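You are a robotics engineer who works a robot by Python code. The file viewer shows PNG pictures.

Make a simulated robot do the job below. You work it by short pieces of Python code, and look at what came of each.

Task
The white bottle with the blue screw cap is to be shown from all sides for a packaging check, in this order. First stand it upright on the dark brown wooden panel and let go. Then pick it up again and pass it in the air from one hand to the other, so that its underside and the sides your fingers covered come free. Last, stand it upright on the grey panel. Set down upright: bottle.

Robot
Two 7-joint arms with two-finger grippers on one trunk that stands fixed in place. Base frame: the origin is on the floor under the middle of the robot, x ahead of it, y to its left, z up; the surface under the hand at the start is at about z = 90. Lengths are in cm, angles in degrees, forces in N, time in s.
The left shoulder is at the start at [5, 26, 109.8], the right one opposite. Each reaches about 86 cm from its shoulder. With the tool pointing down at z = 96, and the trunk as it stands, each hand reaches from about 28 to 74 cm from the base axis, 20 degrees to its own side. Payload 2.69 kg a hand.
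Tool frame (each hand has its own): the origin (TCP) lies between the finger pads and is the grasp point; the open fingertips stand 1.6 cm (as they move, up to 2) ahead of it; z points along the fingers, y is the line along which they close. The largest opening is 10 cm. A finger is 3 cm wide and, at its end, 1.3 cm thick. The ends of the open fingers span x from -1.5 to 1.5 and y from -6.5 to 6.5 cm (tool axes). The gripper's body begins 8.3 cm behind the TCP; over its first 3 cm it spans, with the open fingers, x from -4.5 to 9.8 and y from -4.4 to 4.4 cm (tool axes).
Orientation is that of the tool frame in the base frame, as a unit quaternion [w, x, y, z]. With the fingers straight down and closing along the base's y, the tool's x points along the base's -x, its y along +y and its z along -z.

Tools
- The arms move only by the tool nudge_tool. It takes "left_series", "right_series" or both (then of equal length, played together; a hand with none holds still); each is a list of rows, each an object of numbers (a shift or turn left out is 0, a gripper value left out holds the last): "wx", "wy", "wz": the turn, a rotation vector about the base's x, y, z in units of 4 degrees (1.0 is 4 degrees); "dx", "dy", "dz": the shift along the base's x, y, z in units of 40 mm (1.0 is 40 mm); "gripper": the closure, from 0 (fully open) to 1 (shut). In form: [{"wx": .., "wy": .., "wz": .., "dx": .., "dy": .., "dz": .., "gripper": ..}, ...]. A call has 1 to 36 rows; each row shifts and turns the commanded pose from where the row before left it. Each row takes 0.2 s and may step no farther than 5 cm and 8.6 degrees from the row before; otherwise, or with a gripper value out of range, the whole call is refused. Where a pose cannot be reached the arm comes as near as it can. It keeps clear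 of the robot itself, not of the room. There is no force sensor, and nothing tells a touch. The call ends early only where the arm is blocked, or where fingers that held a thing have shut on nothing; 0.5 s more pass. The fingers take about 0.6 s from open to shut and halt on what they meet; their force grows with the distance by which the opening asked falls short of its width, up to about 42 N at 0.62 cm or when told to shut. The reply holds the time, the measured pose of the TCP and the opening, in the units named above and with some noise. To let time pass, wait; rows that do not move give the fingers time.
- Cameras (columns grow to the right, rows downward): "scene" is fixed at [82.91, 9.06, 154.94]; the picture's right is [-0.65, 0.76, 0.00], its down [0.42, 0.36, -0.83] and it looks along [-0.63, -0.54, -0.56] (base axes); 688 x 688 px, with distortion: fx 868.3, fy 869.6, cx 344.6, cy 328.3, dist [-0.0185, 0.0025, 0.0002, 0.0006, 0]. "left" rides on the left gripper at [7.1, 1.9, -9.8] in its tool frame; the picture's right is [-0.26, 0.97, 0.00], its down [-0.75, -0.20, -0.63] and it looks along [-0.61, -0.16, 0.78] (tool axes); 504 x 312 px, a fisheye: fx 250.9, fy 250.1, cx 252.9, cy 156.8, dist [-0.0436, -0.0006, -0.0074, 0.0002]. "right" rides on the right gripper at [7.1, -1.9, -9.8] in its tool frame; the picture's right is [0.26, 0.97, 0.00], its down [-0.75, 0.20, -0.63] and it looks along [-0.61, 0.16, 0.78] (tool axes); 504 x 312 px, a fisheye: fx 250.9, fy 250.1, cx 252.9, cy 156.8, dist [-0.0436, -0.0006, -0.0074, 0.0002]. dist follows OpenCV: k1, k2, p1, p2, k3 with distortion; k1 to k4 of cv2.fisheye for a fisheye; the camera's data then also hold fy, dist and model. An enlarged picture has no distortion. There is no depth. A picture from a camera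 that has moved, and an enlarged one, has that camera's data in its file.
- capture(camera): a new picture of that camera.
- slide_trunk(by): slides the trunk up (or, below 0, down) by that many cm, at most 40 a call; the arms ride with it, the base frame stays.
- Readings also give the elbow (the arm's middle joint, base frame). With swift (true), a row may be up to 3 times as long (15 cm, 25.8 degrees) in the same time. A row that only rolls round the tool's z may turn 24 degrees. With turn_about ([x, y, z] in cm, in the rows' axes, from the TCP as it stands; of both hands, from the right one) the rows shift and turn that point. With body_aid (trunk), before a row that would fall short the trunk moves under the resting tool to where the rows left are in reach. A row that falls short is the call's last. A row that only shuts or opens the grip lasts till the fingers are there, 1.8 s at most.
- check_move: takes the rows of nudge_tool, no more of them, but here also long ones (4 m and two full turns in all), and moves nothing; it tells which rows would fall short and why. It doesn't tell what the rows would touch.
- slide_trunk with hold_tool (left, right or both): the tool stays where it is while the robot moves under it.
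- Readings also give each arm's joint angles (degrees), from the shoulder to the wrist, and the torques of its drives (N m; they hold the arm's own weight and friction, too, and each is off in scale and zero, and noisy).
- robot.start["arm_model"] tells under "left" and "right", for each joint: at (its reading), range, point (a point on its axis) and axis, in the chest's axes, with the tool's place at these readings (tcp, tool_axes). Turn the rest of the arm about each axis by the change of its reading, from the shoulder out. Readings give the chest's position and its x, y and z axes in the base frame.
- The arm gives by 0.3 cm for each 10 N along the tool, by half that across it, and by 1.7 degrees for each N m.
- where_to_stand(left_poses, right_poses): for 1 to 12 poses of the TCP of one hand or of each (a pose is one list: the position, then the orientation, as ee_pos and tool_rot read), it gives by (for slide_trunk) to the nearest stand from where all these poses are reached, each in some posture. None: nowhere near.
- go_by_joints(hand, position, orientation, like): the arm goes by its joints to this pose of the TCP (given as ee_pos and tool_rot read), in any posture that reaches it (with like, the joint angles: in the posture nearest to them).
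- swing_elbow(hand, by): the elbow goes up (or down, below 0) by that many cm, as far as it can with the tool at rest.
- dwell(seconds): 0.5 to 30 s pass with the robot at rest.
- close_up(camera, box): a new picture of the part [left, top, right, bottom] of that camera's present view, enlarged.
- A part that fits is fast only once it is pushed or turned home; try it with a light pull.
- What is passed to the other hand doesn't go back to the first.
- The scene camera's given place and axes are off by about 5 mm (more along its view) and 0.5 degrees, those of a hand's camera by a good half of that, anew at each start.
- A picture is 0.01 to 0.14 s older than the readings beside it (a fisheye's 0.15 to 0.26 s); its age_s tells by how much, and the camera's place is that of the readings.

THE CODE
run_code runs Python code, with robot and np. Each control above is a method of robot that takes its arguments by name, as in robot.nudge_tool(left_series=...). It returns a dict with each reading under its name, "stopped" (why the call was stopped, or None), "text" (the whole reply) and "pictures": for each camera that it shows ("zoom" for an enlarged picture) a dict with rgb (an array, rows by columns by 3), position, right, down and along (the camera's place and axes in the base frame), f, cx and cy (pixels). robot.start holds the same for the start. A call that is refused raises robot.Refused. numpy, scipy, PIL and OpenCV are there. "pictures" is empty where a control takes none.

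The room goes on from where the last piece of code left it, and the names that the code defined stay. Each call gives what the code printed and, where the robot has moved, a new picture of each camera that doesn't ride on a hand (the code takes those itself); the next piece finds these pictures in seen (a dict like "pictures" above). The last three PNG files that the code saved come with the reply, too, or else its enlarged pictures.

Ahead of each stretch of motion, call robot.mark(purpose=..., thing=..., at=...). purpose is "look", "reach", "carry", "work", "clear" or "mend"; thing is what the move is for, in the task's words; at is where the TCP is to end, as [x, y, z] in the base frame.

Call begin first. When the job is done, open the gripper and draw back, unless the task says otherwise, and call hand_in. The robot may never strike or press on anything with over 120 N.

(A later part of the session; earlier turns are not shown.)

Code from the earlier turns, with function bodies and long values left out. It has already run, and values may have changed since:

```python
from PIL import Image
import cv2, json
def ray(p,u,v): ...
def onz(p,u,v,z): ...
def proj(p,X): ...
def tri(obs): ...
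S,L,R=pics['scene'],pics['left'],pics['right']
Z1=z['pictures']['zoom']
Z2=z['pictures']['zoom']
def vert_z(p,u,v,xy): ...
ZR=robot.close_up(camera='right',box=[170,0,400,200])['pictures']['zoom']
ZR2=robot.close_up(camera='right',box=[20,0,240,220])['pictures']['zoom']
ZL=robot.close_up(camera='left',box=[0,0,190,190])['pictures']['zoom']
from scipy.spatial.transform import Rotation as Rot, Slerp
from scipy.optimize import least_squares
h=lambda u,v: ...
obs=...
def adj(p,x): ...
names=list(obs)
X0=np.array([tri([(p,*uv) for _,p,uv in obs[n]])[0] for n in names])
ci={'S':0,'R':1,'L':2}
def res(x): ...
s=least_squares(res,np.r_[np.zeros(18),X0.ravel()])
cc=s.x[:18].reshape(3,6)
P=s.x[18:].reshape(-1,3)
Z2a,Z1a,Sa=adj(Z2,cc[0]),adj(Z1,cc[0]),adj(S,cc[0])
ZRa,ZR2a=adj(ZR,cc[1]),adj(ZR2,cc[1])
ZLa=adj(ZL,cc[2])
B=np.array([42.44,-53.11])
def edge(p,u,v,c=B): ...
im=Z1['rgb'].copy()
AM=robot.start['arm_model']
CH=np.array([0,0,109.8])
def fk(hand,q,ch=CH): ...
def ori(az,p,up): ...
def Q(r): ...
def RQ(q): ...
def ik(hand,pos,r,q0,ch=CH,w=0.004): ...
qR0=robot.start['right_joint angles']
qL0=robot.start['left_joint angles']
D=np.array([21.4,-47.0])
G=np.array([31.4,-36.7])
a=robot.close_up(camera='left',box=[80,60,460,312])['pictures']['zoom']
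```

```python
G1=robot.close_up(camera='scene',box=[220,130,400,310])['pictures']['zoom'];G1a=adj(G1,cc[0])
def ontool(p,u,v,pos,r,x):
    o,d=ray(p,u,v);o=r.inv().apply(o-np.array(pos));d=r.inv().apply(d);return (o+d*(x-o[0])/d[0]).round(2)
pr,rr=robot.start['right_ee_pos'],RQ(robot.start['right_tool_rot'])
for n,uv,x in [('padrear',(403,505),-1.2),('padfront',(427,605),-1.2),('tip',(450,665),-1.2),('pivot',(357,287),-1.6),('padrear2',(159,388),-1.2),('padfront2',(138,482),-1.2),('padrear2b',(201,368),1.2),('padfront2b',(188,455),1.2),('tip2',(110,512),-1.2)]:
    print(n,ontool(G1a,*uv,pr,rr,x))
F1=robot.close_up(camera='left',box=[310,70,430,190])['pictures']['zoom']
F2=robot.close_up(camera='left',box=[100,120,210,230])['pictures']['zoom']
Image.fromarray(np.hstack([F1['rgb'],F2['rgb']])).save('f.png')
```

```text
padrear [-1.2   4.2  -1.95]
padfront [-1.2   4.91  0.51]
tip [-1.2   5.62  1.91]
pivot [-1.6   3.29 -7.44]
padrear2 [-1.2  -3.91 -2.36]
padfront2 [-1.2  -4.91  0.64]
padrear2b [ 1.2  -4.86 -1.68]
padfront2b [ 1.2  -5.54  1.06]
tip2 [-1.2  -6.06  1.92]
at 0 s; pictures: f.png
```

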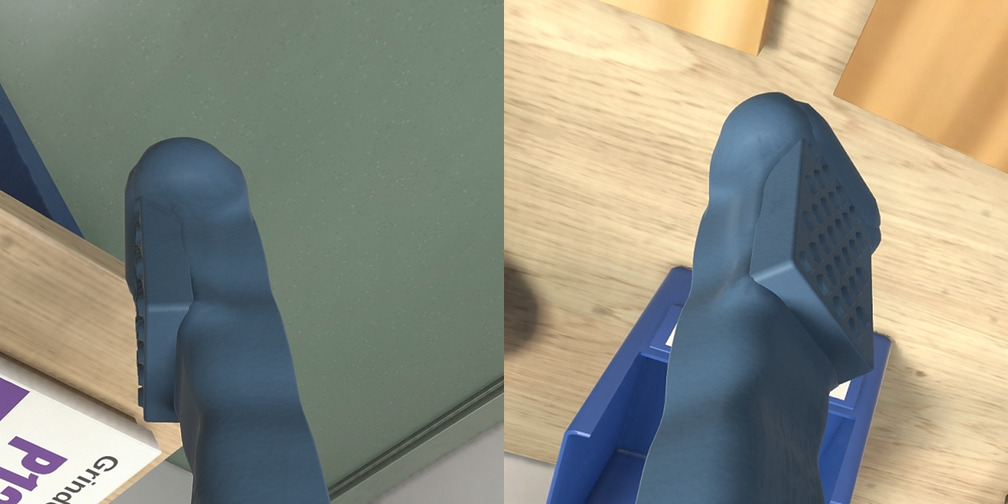

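```python
def rows_from(poses,grips=None):
    out=[]
    for i in range(1,len(poses)):
        d=(np.array(poses[i][0])-np.array(poses[i-1][0]))/4;w=np.degrees((poses[i][1]*poses[i-1][1].inv()).as_rotvec())/4
        r=dict(dx=float(d[0]),dy=float(d[1]),dz=float(d[2]),wx=float(w[0]),wy=float(w[1]),wz=float(w[2]))
        if grips is not None and grips[i] is not None:r['gripper']=float(grips[i])
        out.append(r)
    return out
def swing(r0,r1,s,roll_sign):
    z0,z1=r0.apply([0,0,1]),r1.apply([0,0,1]);ax=np.cross(z0,z1);an=np.arctan2(np.linalg.norm(ax),z0@z1);ax=ax/np.linalg.norm(ax)*an
    ro=((Rot.from_rotvec(ax)*r0).inv()*r1).as_rotvec()[2]
    if roll_sign and np.sign(ro)!=roll_sign:ro+=2*np.pi*roll_sign
    return Rot.from_rotvec(ax*s)*r0*Rot.from_rotvec([0,0,ro*s])
def hd(az):return np.array([np.cos(np.radians(az)),np.sin(np.radians(az)),0])
pR,rR=np.array(robot.start['right_ee_pos']),RQ(robot.start['right_tool_rot'])
pL,rL=np.array(robot.start['left_ee_pos']),RQ(robot.start['left_tool_rot'])
def sim(hand,poses,q,step=1,ch=CH):
    for i,(p,r) in enumerate(poses):
        q,e=ik(hand,np.array(p),r,q,ch);pts=fk(hand,q,ch)[2]
        if i%step==0 or i==len(poses)-1:print(i,np.round(p,1),q.round(),round(e,2),'el',pts[3].round(),'wr',pts[5].round())
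    return q
for azB,pit in [(0,22)]:
    gB=np.array([*B,100.5]);pre=gB-8*hd(azB)+[0,0,5]
    poses=[(pR+(pre-pR)*s,swing(rR,ori(azB,pit,True),s,1)) for s in np.linspace(0,1,11)]
    poses+=[(gB,ori(azB,pit,True)),(gB+[0,0,5],ori(azB,pit,True))]
    gD=np.array([*D,102.15])
    poses+=[(gB+[0,0,5]+(gD+[0,0,3]-gB-[0,0,5])*s,ori(azB+(45-azB)*s,pit,True)) for s in np.linspace(0,1,6)[1:]]
    poses+=[(gD,ori(45,pit,True)),(gD-7*hd(45)+[0,0,2],ori(45,pit,True)),(gD,ori(45,pit,True)),(gD+[0,0,5],ori(45,pit,True)),(np.array([33,-38,114.]),ori(50,pit,True))]
    print(robot.check_move(right_series=rows_from(poses))['text'])
    sim('right',poses,qR0)
for up in [True,False]:
    azL=-95;rH=ori(azL,10,up);gH=np.array([33,-38,109.]);pre=gH-9*hd(azL)
    poses=[(pL+(pre-pL)*s,swing(rL,rH,s,0)) for s in np.linspace(0,1,9)]+[(gH,rH),(np.array([*G,97.6]),rH),(np.array([*G,100])-9*hd(azL),rH)]
    print(up,robot.check_move(left_series=rows_from(poses))['text'])
    sim('left',poses,qL0)
```

```text
every row is in reach
0 [ 31.  -40.9 115.2] [  12.  120.   17.  112.  -50.  104. -151.] 0.0 el [  3. -54. 127.] wr [ 31. -41. 136.]
1 [ 31.3 -42.1 114.2] [  21.  118.    9.  116.  -55.   99. -135.] 0.0 el [  1. -55. 125.] wr [ 29. -42. 135.]
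2 [ 31.7 -43.4 113.2] [  32.  117.   -1.  119.  -58.   93. -119.] 0.0 el [ -1. -55. 124.] wr [ 27. -43. 133.]
3 [ 32.  -44.6 112.3] [  42.  120.  -13.  123.  -61.   84. -104.] 0.0 el [ -4. -55. 123.] wr [ 25. -45. 131.]
4 [ 32.4 -45.8 111.3] [ 49. 125. -24. 126. -62.  74. -90.] 0.0 el [ -7. -54. 123.] wr [ 23. -46. 130.]
5 [ 32.7 -47.  110.3] [ 54. 129. -33. 129. -64.  63. -76.] 0.0 el [-10. -52. 123.] wr [ 21. -47. 127.]
6 [ 33.  -48.2 109.4] [ 57. 133. -41. 131. -65.  51. -62.] 0.0 el [-12. -51. 123.] wr [ 20. -48. 125.]
7 [ 33.4 -49.5 108.4] [ 60. 135. -50. 133. -68.  41. -47.] 0.0 el [-14. -50. 122.] wr [ 18. -49. 122.]
8 [ 33.7 -50.7 107.4] [ 65. 136. -59. 134. -72.  33. -32.] 0.0 el [-15. -50. 120.] wr [ 17. -51. 119.]
9 [ 34.1 -51.9 106.5] [ 69. 136. -67. 134. -75.  24. -17.] 0.0 el [-16. -50. 119.] wr [ 16. -52. 116.]
10 [ 34.4 -53.1 105.5] [ 72. 136. -76. 134. -73.  14.  -7.] 0.0 el [-16. -50. 117.] wr [ 15. -53. 113.]
11 [ 42.4 -53.1 100.5] [  90.  117.  -93.  127. -116.   21.   26.] 0.0 el [ -8. -56. 110.] wr [ 23. -53. 108.]
12 [ 42.4 -53.1 105.5] [  91.  117.  -84.  126. -104.   29.   19.] 0.0 el [ -8. -56. 110.] wr [ 23. -53. 113.]
13 [ 38.2 -51.9 105.4] [102. 125. -89. 127. -79.  35. -11.] 0.0 el [-12. -54. 106.] wr [ 19. -55. 113.]
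14 [ 34.  -50.7 105.4] [111. 131. -92. 127. -63.  47. -30.] 0.0 el [-14. -52. 103.] wr [ 16. -57. 113.]
15 [ 29.8 -49.4 105.3] [115. 137. -91. 126. -53.  59. -42.] 0.0 el [-15. -50. 100.] wr [ 13. -58. 113.]
16 [ 25.6 -48.2 105.2] [118. 140. -89. 124. -46.  72. -49.] 0.0 el [-16. -49.  98.] wr [ 10. -59. 113.]
17 [ 21.4 -47.  105.2] [122. 143. -88. 123. -41.  85. -53.] 0.0 el [-16. -47.  97.] wr [  8. -60. 113.]
18 [ 21.4 -47.  102.2] [118. 146. -93. 123. -41.  82. -61.] 0.0 el [-18. -46.  98.] wr [  8. -60. 110.]
19 [ 16.5 -51.9 104.2] [125. 146. -85. 112. -41.  98. -57.] 0.0 el [-16. -46.  95.] wr [  3. -65. 112.]
20 [ 21.4 -47.  102.2] [121. 146. -93. 123. -43.  84. -58.] 0.0 el [-17. -46.  96.] wr [  8. -60. 110.]
21 [ 21.4 -47.  107.2] [125. 141. -85. 122. -41.  87. -48.] 0.0 el [-15. -48.  96.] wr [  8. -60. 115.]
22 [ 33. -38. 114.] [123. 115. -87. 126. -44.  66. -32.] 0.0 el [ -5. -57. 103.] wr [ 21. -53. 122.]
True every row is in reach
0 [ 44.4  -3.2 119.4] [ 127.    1.  -90.   63.  -56.  106. -112.] 0.0 el [ 31.  24. 130.] wr [ 44.  -3. 140.]
1 [ 43.1  -6.4 118.1] [126.   3. -89.  69. -53.  95. -98.] 0.0 el [ 32.  26. 129.] wr [ 43.  -3. 138.]
2 [ 41.8  -9.7 116.8] [124.   5. -88.  75. -51.  83. -84.] 0.0 el [ 32.  27. 128.] wr [ 42.  -3. 136.]
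3 [ 40.4 -12.9 115.5] [121.   6. -88.  82. -51.  71. -71.] 0.0 el [ 33.  28. 127.] wr [ 41.  -3. 133.]
4 [ 39.1 -16.1 114.2] [119.   7. -89.  87. -51.  57. -58.] 0.0 el [ 34.  28. 126.] wr [ 40.  -3. 130.]
5 [ 37.8 -19.3 112.9] [117.   7. -91.  92. -52.  42. -47.] 0.0 el [ 34.  28. 125.] wr [ 39.  -4. 126.]
6 [ 36.4 -22.6 111.6] [115.   5. -95.  95. -52.  26. -37.] 0.0 el [ 35.  27. 124.] wr [ 38.  -5. 122.]
7 [ 35.1 -25.8 110.3] [112.   2. -99.  97. -50.  11. -30.] 0.0 el [ 36.  25. 122.] wr [ 37.  -7. 117.]
8 [ 33.8 -29.  109. ] [106.  -3. -99.  96. -47.  -2. -28.] 0.0 el [ 37.  23. 118.] wr [ 36.  -9. 113.]
9 [ 33. -38. 109.] [103. -18. -97.  78. -48.   2. -28.] 0.0 el [ 35.  14. 117.] wr [ 35. -18. 113.]
10 [ 31.4 -36.7  97.6] [  90.  -17. -105.   82.  -50.   -6.  -37.] 0.0 el [ 36.  14. 109.] wr [ 33. -17. 101.]
11 [ 32.2 -27.7 100. ] [  97.   -2. -106.  100.  -48.   -9.  -36.] 0.0 el [ 38.  23. 113.] wr [ 34.  -8. 104.]
False every row is in reach
0 [ 44.4  -3.2 119.4] [ 127.    1.  -90.   63.  -56.  106. -112.] 0.0 el [ 31.  24. 130.] wr [ 44.  -3. 140.]
1 [ 43.1  -6.4 118.1] [ 123.    3.  -85.   69.  -56.   97. -119.] 0.0 el [ 32.  26. 128.] wr [ 43.  -3. 138.]
2 [ 41.8  -9.7 116.8] [ 119.    4.  -81.   75.  -58.   88. -126.] 0.0 el [ 34.  27. 126.] wr [ 42.  -3. 136.]
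3 [ 40.4 -12.9 115.5] [ 114.    6.  -78.   82.  -61.   77. -134.] 0.0 el [ 35.  27. 123.] wr [ 41.  -3. 133.]
4 [ 39.1 -16.1 114.2] [ 108.    6.  -76.   87.  -66.   66. -142.] 0.0 el [ 36.  27. 120.] wr [ 40.  -3. 130.]
5 [ 37.8 -19.3 112.9] [ 102.    5.  -75.   92.  -72.   55. -150.] 0.0 el [ 37.  27. 117.] wr [ 39.  -4. 126.]
6 [ 36.4 -22.6 111.6] [  96.    4.  -76.   95.  -80.   44. -159.] 0.0 el [ 38.  26. 114.] wr [ 38.  -5. 122.]
7 [ 35.1 -25.8 110.3] [  90.    1.  -78.   97.  -90.   32. -166.] 0.01 el [ 38.  25. 110.] wr [ 37.  -7. 117.]
8 [ 33.8 -29.  109. ] [  97.   -2.  -92.   96. -101.    7. -162.] 0.0 el [ 38.  23. 114.] wr [ 36.  -9. 113.]
9 [ 33. -38. 109.] [  98.  -17.  -92.   78.  -90.    7. -172.] 0.87 el [ 36.  14. 114.] wr [ 34. -18. 113.]
10 [ 31.4 -36.7  97.6] [  77.  -15.  -94.   82. -121.    8. -161.] 0.0 el [ 35.  15. 103.] wr [ 33. -17. 101.]
11 [ 32.2 -27.7 100. ] [  78.    0.  -90.  100. -122.   13. -159.] 0.0 el [ 37.  24. 103.] wr [ 34.  -8. 104.]
at 0 s; pictures: scene
```

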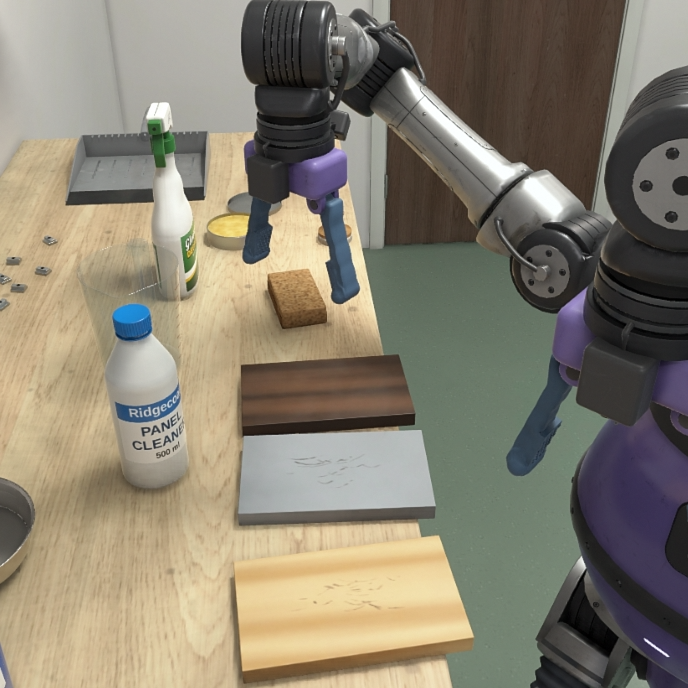

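```python
def ease(n,a=0.2):
    t=(np.arange(n)+.5)/n;v=np.minimum(1,np.minimum(t,1-t)/a);v=np.sin(v*np.pi/2)
    return np.r_[0,np.cumsum(v)/v.sum()]
def bez(pts,s):
    pts=[np.array(p,float) for p in pts]
    while len(pts)>1:pts=[a+(b-a)*s for a,b in zip(pts,pts[1:])]
    return pts[0]
HP=np.array([[x,y*sg,z] for x in(-1.5,0,1.5) for sg in(-1,1) for y,z in[(5,2),(6.5,2),(4.8,0),(4.1,-2),(6.3,-2),(4,-5),(6,-5),(2.2,-7),(5.8,-7)]]+[[x,y,z] for x in(-4.5,0,4,7,9.8) for y in(-4.4,0,4.4) for z in(-8.3,-11.5)]+[[x,y,z] for x in(-6,6) for y in(-6,6) for z in(-15,-20,-26)])
def clr(p,r,b):
    W=r.apply(HP)+p
    hh=np.linspace(0,19.9,60);rr=np.interp(hh,[0,13.3,17,19.9],[3.67,3.67,1.85,1.85])
    rad=np.linalg.norm(W[:,:2]-b[:2],axis=1)
    db=np.hypot(np.maximum(0,rad[:,None]-rr),W[:,2:3]-b[2]-hh).min()
    dj=np.hypot(np.maximum(0,np.linalg.norm(W[:,:2]-[31.2,-69.4],axis=1)-6.8),np.maximum(0,W[:,2]-104.5)).min()
    return round(db,1),round(dj,1),round(W[:,2].min(),1)
PIT=15;rB=ori(0,PIT,True);gB=np.array([*B,100.8])+0.3*hd(0);preB=np.array([B[0]-8.5,B[1],103.0])
ss=ease(27,0.17)
poses=[(bez([pR,[30,-49,111],preB],s),swing(rR,rB,s,1)) for s in ss]
print([clr(p,r,np.r_[B,90]) for p,r in poses[::2]+[poses[-1],(gB,rB)]])
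rows1=rows_from(poses);print(max(np.linalg.norm([r['wx'],r['wy'],r['wz']])*4 for r in rows1))
Dp=np.array([22.6,-48.1])
tail=[(gB,rB),(gB+[0,0,5],rB),(np.r_[Dp,106],ori(42,PIT,True)),(np.r_[Dp,102.4],ori(42,PIT,True)),(np.r_[Dp,104]-7*hd(42),ori(42,PIT,True)),(np.r_[Dp,102.4],ori(42,PIT,True)),(np.array([32,-38,113.]),ori(60,PIT,True)),(np.array([32,-38,116.])-11*hd(60),ori(60,PIT,True))]
print(robot.check_move(right_series=rows_from(poses+tail))['text'])
```

```text
[(np.float64(10.2), np.float64(17.5), np.float64(113.2)), (np.float64(10.3), np.float64(16.9), np.float64(112.9)), (np.float64(11.0), np.float64(15.6), np.float64(111.9)), (np.float64(11.6), np.float64(14.3), np.float64(110.4)), (np.float64(10.7), np.float64(13.4), np.float64(108.8)), (np.float64(8.4), np.float64(13.0), np.float64(107.1)), (np.float64(6.2), np.float64(13.1), np.float64(105.5)), (np.float64(4.5), np.float64(13.4), np.float64(104.1)), (np.float64(3.9), np.float64(12.4), np.float64(102.6)), (np.float64(3.5), np.float64(10.0), np.float64(101.5)), (np.float64(4.0), np.float64(7.3), np.float64(100.8)), (np.float64(4.6), np.float64(5.1), np.float64(100.6)), (np.float64(4.4), np.float64(3.5), np.float64(100.7)), (np.float64(4.3), np.float64(3.2), np.float64(100.9)), (np.float64(4.3), np.float64(3.2), np.float64(100.8)), (np.float64(0.6), np.float64(4.4), np.float64(98.6))]
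8.229004850129357
every row is in reach
at 0 s; pictures: scene
```

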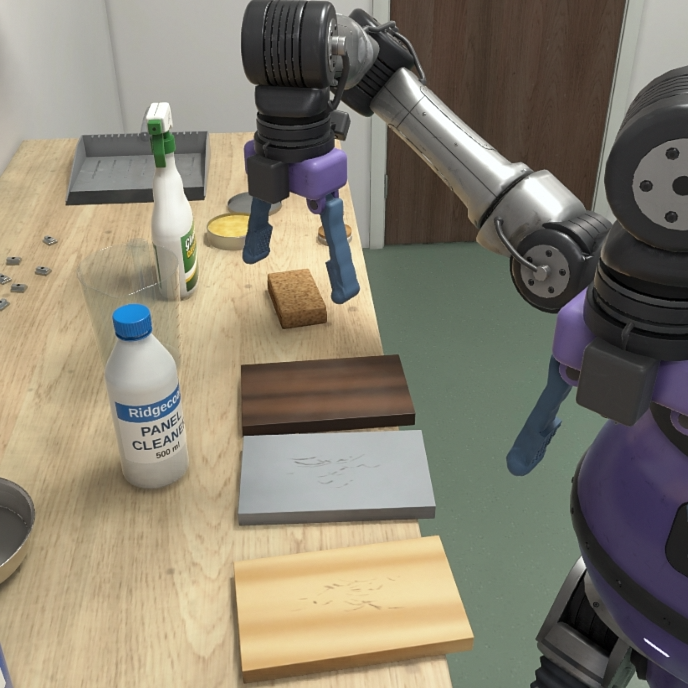

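```python
robot.mark(purpose='reach',thing='white bottle with the blue screw cap',at=[float(v) for v in gB])
st=robot.nudge_tool(right_series=rows1);print(st['text'])
cR=(preB,rB)
R1=robot.capture(camera='right')['pictures']['right']
RZ=robot.close_up(camera='right',box=[100,0,412,312])['pictures']['zoom']
def overlay(p,b,name,sc=2,ax=None):
    im=cv2.resize(p['rgb'],None,fx=sc,fy=sc,interpolation=cv2.INTER_CUBIC)
    a=np.linspace(0,2*np.pi,60)
    for z,r in [(0,3.45),(5,3.66),(10,3.66),(13.2,3.66),(17.2,1.8),(19.9,1.8)]:
        X=np.c_[r*np.cos(a),r*np.sin(a),np.full(60,z)]
        if ax is not None:X=ax.apply(X)
        uv=(proj(p,X+b)+.5)*sc-.5
        cv2.polylines(im,[uv.round().astype(np.int32)],True,(255,0,0),1)
    Image.fromarray(im).save(name)
overlay(RZ,np.r_[B,90],'r1.png')
```

```text
t: 5.8
left_ee_pos: [44.45, -3.17, 119.42]
left_tool_rot: [0.001, -0.002, 1.0, -0.001]
left_width: 10.01
left_joint angles: [117.9, -0.9, -73.9, 62.9, -70.2, 115.2, -107.7]
left_joint torques: [14.07, 2.86, 5.77, -2.34, -0.31, 0.11, -0.07]
left_elbow: [34.12, 23.5, 125.82]
right_ee_pos: [34.02, -53.04, 102.95]
right_tool_rot: [0.002, 0.792, -0.001, 0.61]
right_width: 10.01
right_joint angles: [78.7, 136.6, -89.7, 135.0, -69.4, 4.0, -20.4]
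right_joint torques: [-2.3, 1.47, 7.09, -0.73, -0.06, -1.05, 0.04]
right_elbow: [-17.27, -50.14, 114.19]
right joints allow a turn about the tool's z of: [340.0, -160.0]
trunk travel left (down, up): [-15.6, 16.7]
chest position: [0.08, -0.02, 109.83]
chest axes: [[1.0, 0.0, -0.0001], [0.0, 1.0, -0.0003], [0.0001, 0.0003, 1.0]]
at 6 s; pictures: scene, r1.png
```

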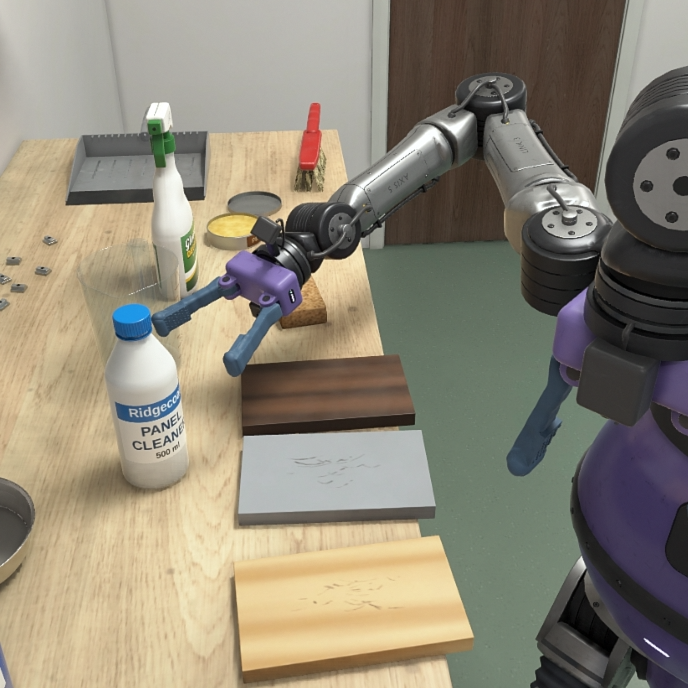

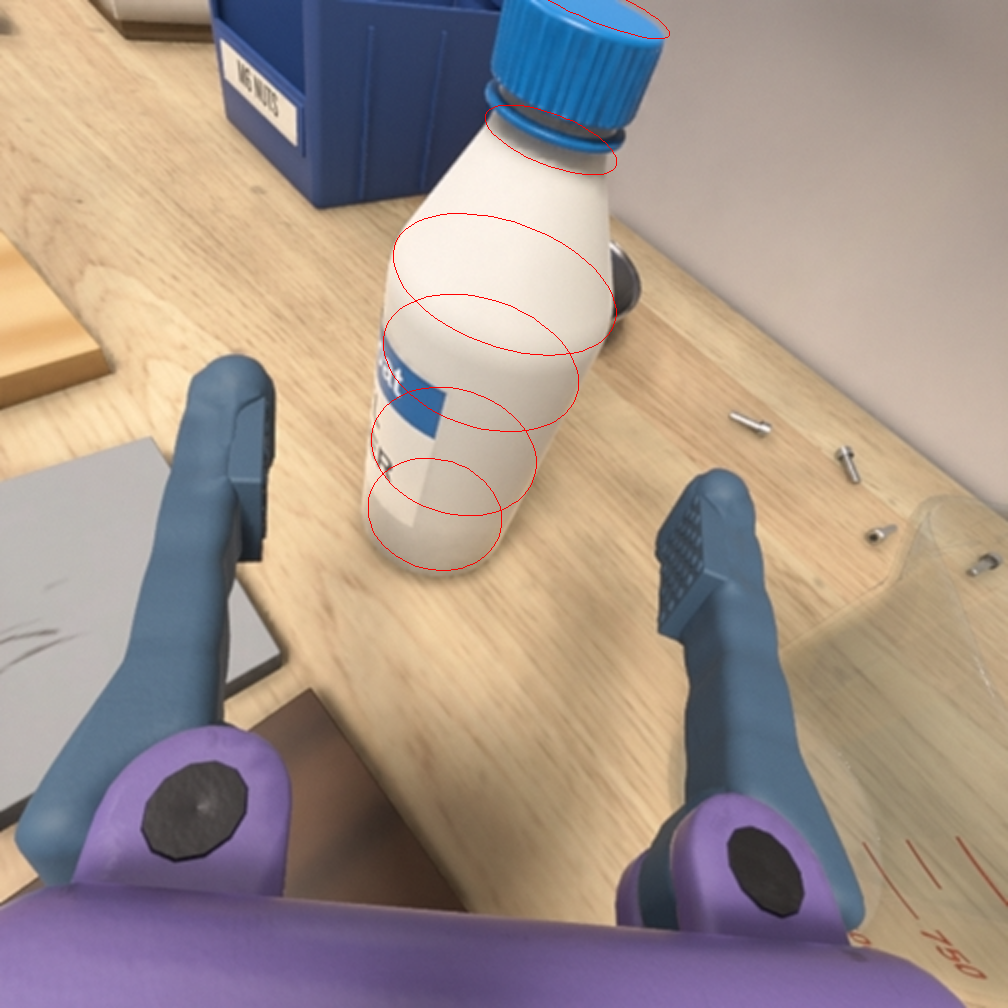

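```python
gB=np.array([42.65,-53.05,100.7])
poses=[(bez([cR[0],[38.5,-53.05,101.2],gB],s),rB) for s in ease(6,.4)]
rows=rows_from(poses)+[dict(gripper=0.2),dict(gripper=0.4)]
st=robot.nudge_tool(right_series=rows);print(st['text']);cR=(gB,rB)
RZ=robot.close_up(camera='right',box=[100,0,412,312])['pictures']['zoom']
overlay(RZ,np.r_[B,90],'r1.png')
Zs=adj(robot.close_up(camera='scene',box=[50,250,310,510])['pictures']['zoom'],cc[0]);overlay(Zs,np.r_[B,90],'s1.png',1)
```

```text
t: 8.5
left_ee_pos: [44.43, -3.2, 119.42]
left_tool_rot: [0.001, -0.001, 1.0, -0.001]
left_width: 10.01
left_joint angles: [117.9, -0.9, -73.9, 62.9, -70.2, 115.2, -107.7]
left_joint torques: [14.27, 2.77, 5.86, -2.49, -0.25, 0.02, -0.04]
left_elbow: [34.12, 23.5, 125.82]
right_ee_pos: [42.65, -53.07, 100.81]
right_tool_rot: [0.002, 0.793, 0.0, 0.609]
right_width: 7.29
right_joint angles: [44.2, 121.0, -69.5, 126.9, -52.5, -16.3, -28.1]
right_joint torques: [1.63, 9.37, 7.43, -1.53, 0.01, -1.01, 0.08]
right_elbow: [-5.19, -55.18, 121.34]
right joints allow a turn about the tool's z of: [360.0, -180.0]
trunk travel left (down, up): [-15.6, 16.7]
chest position: [0.07, -0.04, 109.83]
chest axes: [[1.0, 0.0, 0.0], [0.0, 1.0, 0.0], [0.0, 0.0, 1.0]]
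at 9 s; pictures: scene, r1.png, s1.png
```

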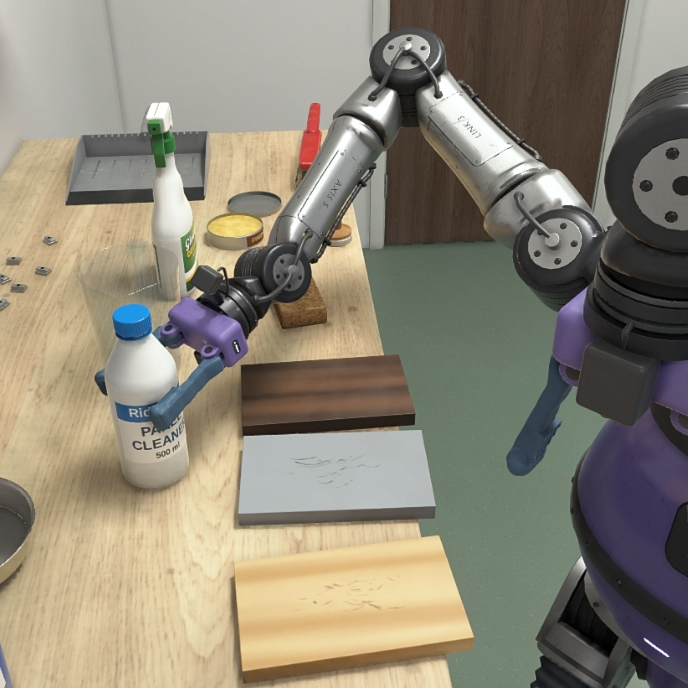

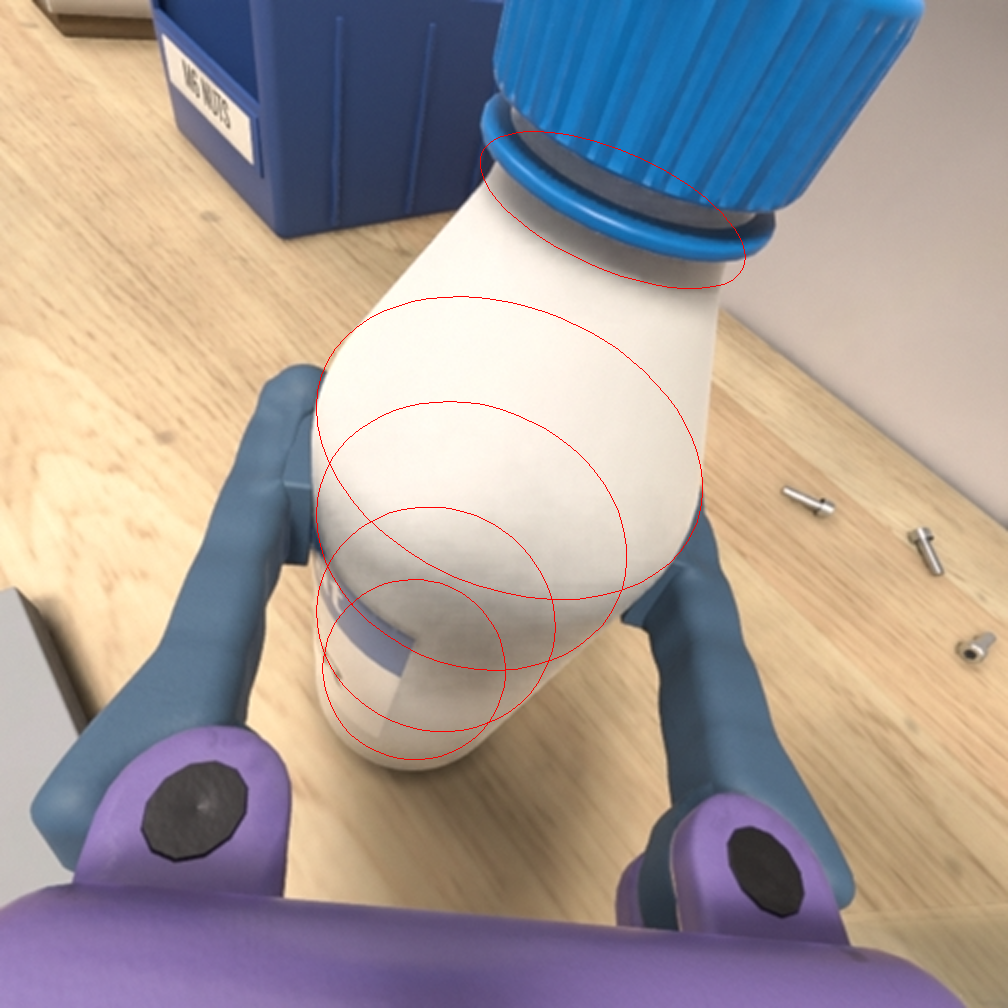

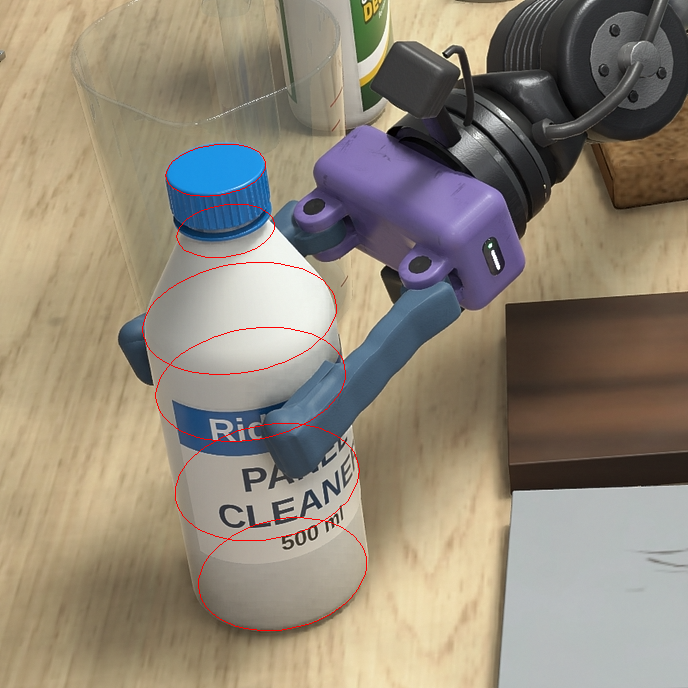

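```python
RZ0=RZ
AZD=42;hov=np.r_[Dp,103.9]
ss=ease(16,.3)
poses=[(bez([gB,gB+[0,0,8],np.r_[Dp,109.5],hov],s),ori(AZD*(3*s*s-2*s**3),PIT,True)) for s in ss]
print([np.round(p,1).tolist() for p,r in poses])
rows=rows_from(poses);ck=robot.check_move(right_series=rows+[dict(dz=-.4)])['text'];print(ck)
def held_base(st,hand,off,r0):
    r=RQ(st[hand+'_tool_rot']);return np.array(st[hand+'_ee_pos'])+r.apply(off),r*r0.inv()
r0R=RQ(st['right_tool_rot']);offR=r0R.inv().apply(np.r_[B,90]-np.array(st['right_ee_pos']))
if ck.startswith('every'):
    robot.mark(purpose='carry',thing='white bottle to the dark brown wooden panel',at=[*map(float,Dp),102.4])
    st=robot.nudge_tool(right_series=rows);print(st['text']);cR=poses[-1]
    b,ax=held_base(st,'right',offR,r0R);print(b,ax.apply([0,0,1]))
    RZ=robot.close_up(camera='right',box=[100,0,412,312])['pictures']['zoom'];overlay(RZ,b,'r1.png',2,ax)
    Zs=adj(robot.close_up(camera='scene',box=[190,170,470,450])['pictures']['zoom'],cc[0]);overlay(Zs,b,'s1.png',1,ax)
```

```text
[[42.6, -53.0, 100.7], [42.6, -53.0, 101.0], [42.5, -53.0, 101.9], [42.0, -52.9, 103.1], [40.9, -52.6, 104.3], [39.3, -52.2, 105.5], [37.3, -51.7, 106.4], [35.0, -51.2, 107.0], [32.6, -50.6, 107.4], [30.2, -50.0, 107.5], [28.0, -49.4, 107.4], [26.0, -48.9, 107.0], [24.3, -48.5, 106.3], [23.3, -48.3, 105.5], [22.7, -48.1, 104.7], [22.6, -48.1, 104.1], [22.6, -48.1, 103.9]]
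every row is in reach
t: 12.0
left_ee_pos: [44.45, -3.23, 119.42]
left_tool_rot: [0.001, -0.001, 1.0, -0.001]
left_width: 10.01
left_joint angles: [117.8, -0.8, -73.9, 63.0, -70.2, 115.1, -107.6]
left_joint torques: [14.47, 2.87, 6.55, -2.33, -0.32, 0.06, -0.06]
left_elbow: [34.12, 23.5, 125.82]
right_ee_pos: [22.53, -48.11, 103.78]
right_tool_rot: [-0.218, 0.74, 0.285, 0.569]
right_width: 7.29
right_joint angles: [110.3, 144.8, -93.1, 120.9, -31.6, 73.0, -67.9]
right_joint torques: [-4.55, -4.27, 8.37, 0.97, 1.6, -0.55, 0.08]
right_elbow: [-19.04, -46.72, 100.87]
right joints allow a turn about the tool's z of: [320.0, -120.0]
trunk travel left (down, up): [-15.6, 16.7]
chest position: [0.08, -0.07, 109.86]
chest axes: [[1.0, 0.0, -0.0002], [0.0, 1.0, 0.0003], [0.0002, -0.0003, 1.0]]
[ 22.394874   -48.26486085  92.96984001] [ 0.00059228 -0.00146299  0.99999875]
at 12 s; pictures: scene, r1.png, s1.png
```

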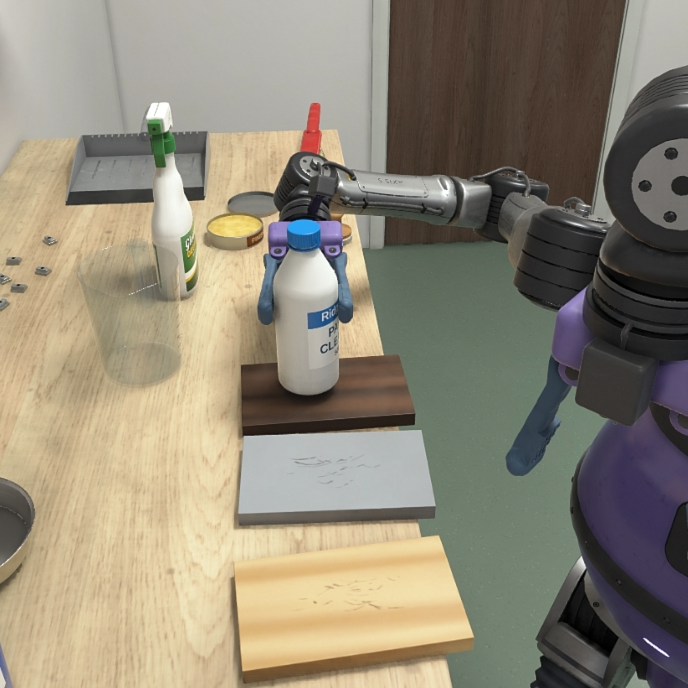

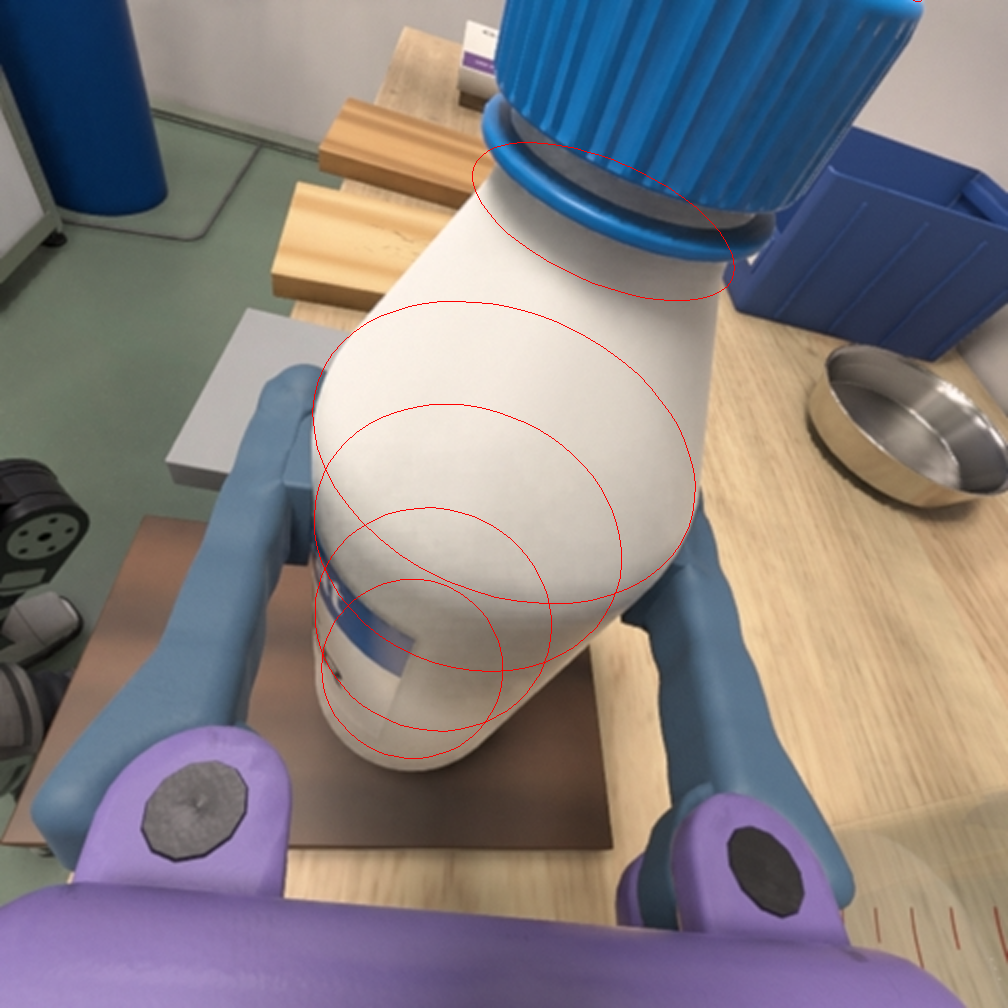

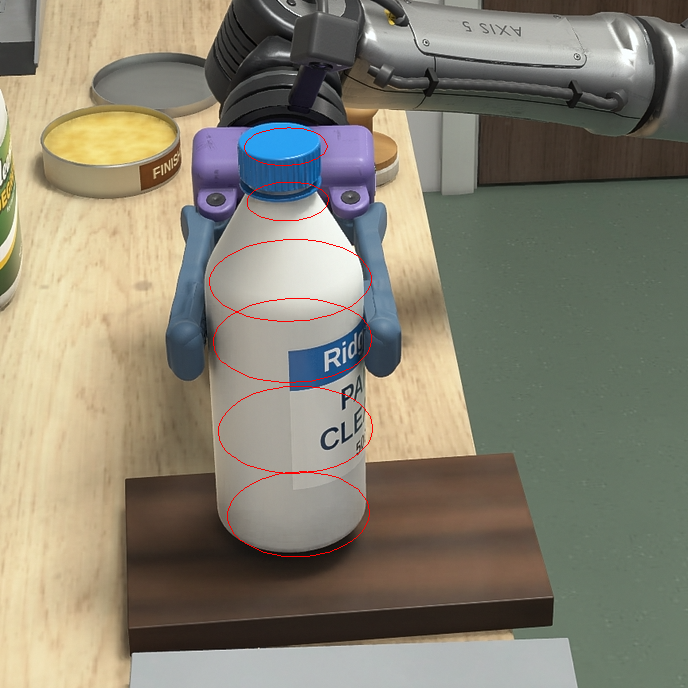

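```python
rD=cR[1];gD=np.r_[Dp,102.4]
down=rows_from([(cR[0]+(gD-cR[0])*s,rD) for s in [0,.4,.75,.93,1]])
backD=gD-6.5*hd(AZD)+[0,0,1.5]
back=rows_from([(gD+(backD-gD)*s,rD) for s in ease(5,.4)])
ck=robot.check_move(right_series=down+back)['text'];print(ck)
if ck.startswith('every'):
    st=robot.nudge_tool(right_series=down);cR=(gD,rD)
    print(st['stopped'],st['right_ee_pos'],st['right_tool_rot'],st['right_joint torques'],st['right_joint angles'])
    bD,ax=held_base(st,'right',offR,r0R);print(bD,ax.apply([0,0,1]))
    if st['stopped'] is None and bD[2]<91.85:
        robot.mark(purpose='clear',thing='white bottle on the dark brown wooden panel',at=[float(v) for v in backD])
        st=robot.nudge_tool(right_series=[dict(gripper=0.0)]+back);cR=(backD,rD);print(st['text'])
        RZ=robot.close_up(camera='right',box=[100,0,412,312])['pictures']['zoom'];overlay(RZ,np.r_[bD[:2],91.65],'r1.png')
```

```text
every row is in reach
None [22.66, -48.23, 102.47] [-0.218, 0.739, 0.285, 0.57] [-4.36, -4.82, 7.19, 0.78, 1.09, -0.37, 0.03] [110.7, 145.6, -95.6, 120.8, -32.5, 72.7, -69.9]
[ 22.55319737 -48.37400114  91.65937297] [-0.00202561 -0.00246915  0.9999949 ]
t: 15.1
left_ee_pos: [44.4, -3.21, 119.45]
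left_tool_rot: [0.001, -0.001, 1.0, -0.001]
left_width: 10.01
left_joint angles: [117.7, -0.9, -73.7, 63.0, -70.3, 115.2, -107.6]
left_joint torques: [13.94, 3.19, 5.39, -1.85, -0.31, -0.06, 0.0]
left_elbow: [34.12, 23.5, 125.82]
right_ee_pos: [17.73, -52.49, 103.92]
right_tool_rot: [-0.219, 0.739, 0.286, 0.569]
right_width: 10.03
right_joint angles: [63.4, 146.7, -92.6, 111.7, 5.1, 75.8, -111.5]
right_joint torques: [-5.48, 4.65, 6.75, -1.81, 0.92, 0.39, 0.09]
right_elbow: [-18.92, -45.75, 121.5]
right joints allow a turn about the tool's z of: [340.0, -70.0]
trunk travel left (down, up): [-15.6, 16.7]
chest position: [0.05, -0.04, 109.87]
chest axes: [[1.0, 0.0, 0.0002], [0.0, 1.0, 0.0], [-0.0002, 0.0, 1.0]]
at 15 s; pictures: scene, r1.png
```

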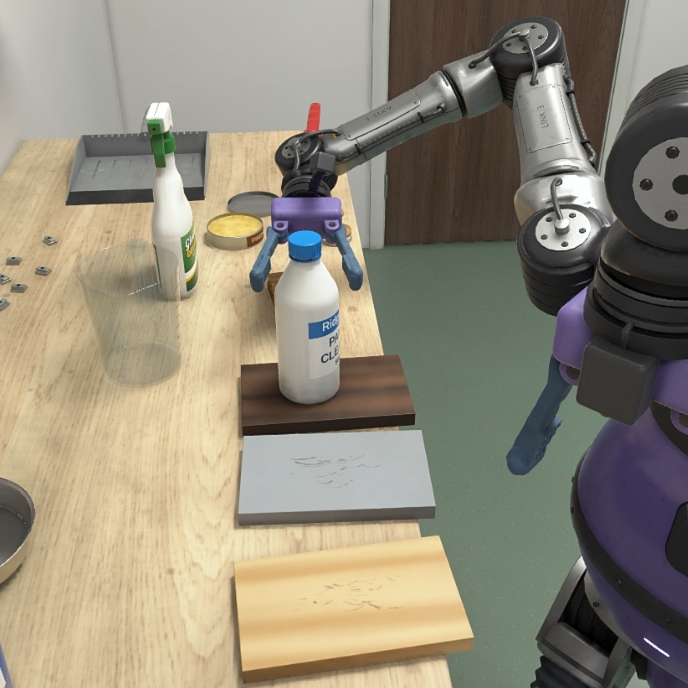

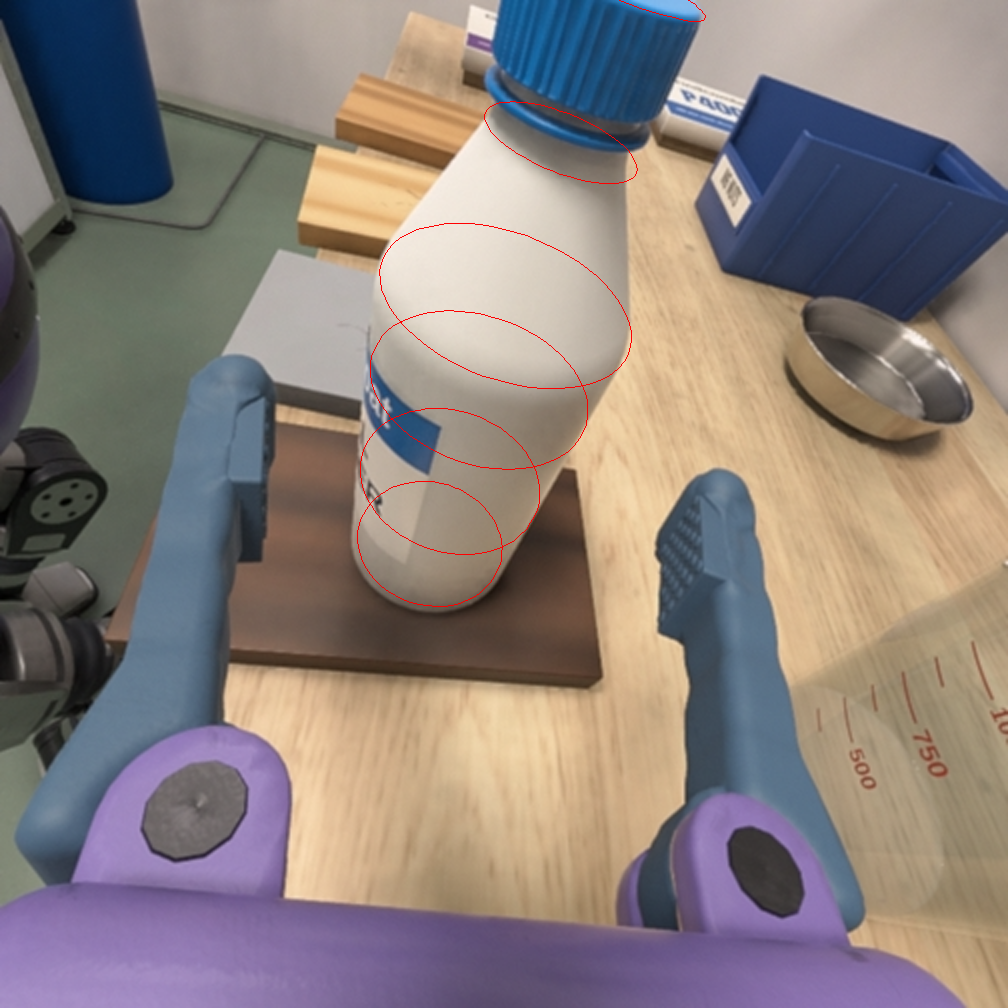

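```python
Gp=np.array([32.1,-37.4]);PL=10;HL=5.0
gD2=np.r_[22.68,-48.2,102.75]  # 11.1 above the bottle's foot
def plan(H,azR,azL):
    rHR=ori(azR,PIT,True);rHL=ori(azL,PL,True)
    pHR=H+[0,0,11.1]+.2*hd(azR);pHL=H+[0,0,HL]+.25*hd(azL);preL=pHL-9.5*hd(azL)
    ss=ease(18,.25)
    pr=[(bez([gD2,gD2+[0,0,10],pHR+[-6,-4,0],pHR],s),ori(AZD+(azR-AZD)*s*s,PIT,True)) for s in ss]
    pl=[(bez([pL,[38,-18,pHL[2]+1],preL],s),swing(rL,rHL,s,0)) for s in ss]
    return pr,pl,pHR,rHR,pHL,rHL
for H,azR,azL in [([37,-38,106.5],22,-78),([38,-38,108],18,-76)]:
    H=np.array(H,float);pr,pl,pHR,rHR,pHL,rHL=plan(H,azR,azL)
    endR=np.array([24,-48,pHR[2]+1])
    ret=[(bez([pHR,pHR-9*hd(azR),endR],s),ori(azR+8*s*s,PIT,True)) for s in [.25,.5,.75,1]]
    PR=[cR,(gD2,rD)]+pr[1:]+ret
    PLs=pl+[(pHL,rHL),(np.r_[Gp,102],ori(-90,PL,True)),(np.r_[Gp,96.6],ori(-90,PL,True)),(np.r_[Gp,100]+[0,12,0],ori(-90,PL,True))]
    print(H,robot.check_move(right_series=rows_from(PR))['text'],'|',robot.check_move(left_series=rows_from(PLs))['text'])
    sim('right',PR[:2]+PR[4:-4:3]+PR[-4:],st['right_joint angles']);sim('left',PLs[:-4:6]+PLs[-4:],st['left_joint angles'])
def box(x,y,z):return np.array(np.meshgrid(*[np.linspace(a,b,max(2,int(abs(b-a)/.6)+1)) for a,b in(x,y,z)])).reshape(3,-1).T
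def cloud(sg):return np.vstack([box((-1.5,1.5),(s*3.6,s*6.5),(-7,2)) for s in(1,-1)]+[box((-1.8,1.8),(s*2.1,s*4.4),(-8.3,-6.2)) for s in(1,-1)]+[box((-4.5,2.5),(-4.4,4.4),(-13,-8.3)),box((2.5,9.8),(sg*-1,sg*4.6),(-13,-8.3))])
from scipy.spatial import cKDTree
a=rHR.apply(cloud(-1))+pHR;b=rHL.apply(cloud(1))+pHL
d,i=cKDTree(a).query(b);k=d.argmin();print('hand gap',d.min(),cloud(1)[k],cloud(-1)[i[k]])
```

```text
[ 37.  -38.  106.5] every row is in reach | every row is in reach
0 [ 17.8 -52.4 103.9] [  58.  147.  -93.  112.    9.   76. -116.] 0.0 el [-18. -46. 124.] wr [  3. -66. 109.]
1 [ 22.7 -48.2 102.8] [  58.  143.  -90.  121.   10.   64. -115.] 0.0 el [-17. -47. 123.] wr [  8. -61. 108.]
2 [ 22.9 -48.  105.5] [  63.  145.  -86.  121.    6.   64. -106.] 0.0 el [-18. -46. 122.] wr [  8. -61. 111.]
3 [ 24.6 -46.8 110.3] [ 76. 144. -77. 123.  -4.  61. -84.] 0.0 el [-20. -47. 116.] wr [ 10. -60. 116.]
4 [ 27.7 -44.6 113.9] [ 83. 140. -69. 127. -13.  53. -65.] 0.0 el [-19. -49. 113.] wr [ 12. -56. 119.]
5 [ 31.5 -41.9 116.3] [ 78. 136. -60. 131. -16.  41. -54.] 0.0 el [-17. -50. 116.] wr [ 15. -52. 122.]
6 [ 35.4 -39.2 117.5] [ 64. 134. -48. 136. -17.  24. -46.] 0.0 el [-14. -51. 120.] wr [ 18. -48. 123.]
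7 [ 37.2 -37.9 117.6] [ 56. 135. -42. 138. -18.  16. -42.] 0.0 el [-13. -50. 124.] wr [ 19. -45. 123.]
8 [ 33.2 -39.8 117.7] [ 71. 138. -51. 138. -25.  26. -38.] 0.0 el [-17. -49. 119.] wr [ 15. -47. 123.]
9 [ 29.7 -42.1 117.8] [ 87. 138. -58. 135. -32.  40. -34.] 0.0 el [-18. -49. 112.] wr [ 12. -50. 123.]
10 [ 26.6 -44.9 118.2] [100. 138. -63. 130. -35.  55. -33.] 0.0 el [-18. -50. 106.] wr [  9. -54. 123.]
11 [ 24.  -48.  118.6] [108. 136. -65. 122. -34.  67. -36.] 0.0 el [-17. -50. 104.] wr [  7. -58. 124.]
0 [ 44.4  -3.2 119.4] [ 127.    1.  -90.   63.  -56.  106. -112.] 0.0 el [ 31.  24. 130.] wr [ 44.  -3. 140.]
1 [ 40.9 -11.6 115.8] [126.   5. -90.  82. -56.  74. -70.] 0.0 el [ 32.  27. 129.] wr [ 39.  -4. 135.]
2 [ 37.1 -22.1 112.6] [116.   5. -90. 100. -89.  35.   1.] 0.0 el [ 35.  27. 124.] wr [ 34.  -5. 124.]
3 [ 35.1 -29.  111.5] [  78.   -7.  -72.  102. -142.   41.   41.] 0.0 el [ 37.  20. 104.] wr [ 31.  -9. 115.]
4 [ 37.1 -38.2 111.5] [  90.  -20.  -81.   79. -139.   28.   47.] 0.0 el [ 35.  13. 110.] wr [ 33. -18. 115.]
5 [ 32.1 -37.4 102. ] [  82.  -17.  -90.   83. -140.   15.   43.] 0.0 el [ 36.  15. 105.] wr [ 32. -17. 106.]
6 [ 32.1 -37.4  96.6] [  73.  -16.  -92.   81. -145.   13.   40.] 0.0 el [ 35.  15. 101.] wr [ 32. -17. 100.]
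7 [ 32.1 -25.4 100. ] [  76.    4.  -89.  107. -144.   19.   41.] 0.0 el [ 37.  26. 102.] wr [ 32.  -5. 104.]
[ 38. -38. 108.] every row is in reach | every row is in reach
0 [ 17.8 -52.4 103.9] [  58.  147.  -93.  112.    9.   76. -116.] 0.0 el [-18. -46. 124.] wr [  3. -66. 109.]
1 [ 22.7 -48.2 102.8] [  58.  143.  -90.  121.   10.   64. -115.] 0.0 el [-17. -47. 123.] wr [  8. -61. 108.]
2 [ 22.9 -48.  105.6] [  63.  145.  -85.  121.    6.   64. -106.] 0.0 el [-18. -46. 122.] wr [  8. -61. 111.]
3 [ 24.9 -46.8 110.6] [ 77. 144. -76. 123.  -4.  60. -83.] 0.0 el [-20. -47. 116.] wr [ 10. -59. 116.]
4 [ 28.2 -44.6 114.7] [ 82. 139. -67. 127. -13.  52. -64.] 0.0 el [-18. -49. 114.] wr [ 12. -56. 120.]
5 [ 32.3 -41.9 117.5] [ 75. 136. -56. 131. -16.  38. -52.] 0.0 el [-16. -50. 117.] wr [ 15. -52. 123.]
6 [ 36.3 -39.2 118.9] [ 59. 136. -43. 135. -18.  21. -41.] 0.0 el [-14. -50. 123.] wr [ 18. -47. 124.]
7 [ 38.2 -37.9 119.1] [ 51. 138. -36. 138. -23.  12. -32.] 0.0 el [-12. -49. 126.] wr [ 19. -44. 124.]
8 [ 34.1 -39.6 119.2] [ 67. 138. -45. 139. -32.  23. -26.] 0.0 el [-16. -49. 120.] wr [ 15. -46. 124.]
9 [ 30.4 -41.8 119.4] [ 85. 138. -53. 136. -37.  38. -24.] 0.0 el [-18. -49. 113.] wr [ 12. -49. 125.]
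10 [ 27.  -44.6 119.7] [ 99. 137. -58. 131. -39.  53. -26.] 0.0 el [-18. -50. 107.] wr [  9. -52. 125.]
11 [ 24.  -48.  120.1] [107. 136. -61. 123. -37.  66. -30.] 0.0 el [-17. -50. 104.] wr [  6. -57. 125.]
0 [ 44.4  -3.2 119.4] [ 127.    1.  -90.   63.  -56.  106. -112.] 0.0 el [ 31.  24. 130.] wr [ 44.  -3. 140.]
1 [ 41.  -11.7 116.6] [127.   5. -89.  82. -56.  75. -70.] 0.0 el [ 32.  27. 129.] wr [ 39.  -4. 135.]
2 [ 37.5 -22.1 114. ] [120.   4. -91.  99. -87.  35.   2.] 0.0 el [ 34.  26. 126.] wr [ 33.  -6. 125.]
3 [ 35.8 -29.  113. ] [  82.   -7.  -72.  101. -142.   42.   45.] 0.0 el [ 37.  20. 106.] wr [ 31.  -9. 117.]
4 [ 38.1 -38.2 113. ] [  93.  -20.  -81.   77. -138.   28.   50.] 0.0 el [ 35.  13. 112.] wr [ 33. -19. 117.]
5 [ 32.1 -37.4 102. ] [  82.  -17.  -91.   83. -142.   14.   45.] 0.0 el [ 36.  15. 106.] wr [ 32. -17. 106.]
6 [ 32.1 -37.4  96.6] [  74.  -16.  -93.   81. -147.   13.   42.] 0.0 el [ 35.  15. 101.] wr [ 32. -17. 100.]
7 [ 32.1 -25.4 100. ] [  76.    4.  -90.  107. -146.   18.   43.] 0.0 el [ 37.  26. 102.] wr [ 32.  -5. 104.]
hand gap 0.321475830365934 [ 6.15       -0.37777778 -8.3       ] [ 1.5 -6.5  0.2]
at 15 s; pictures: scene
```

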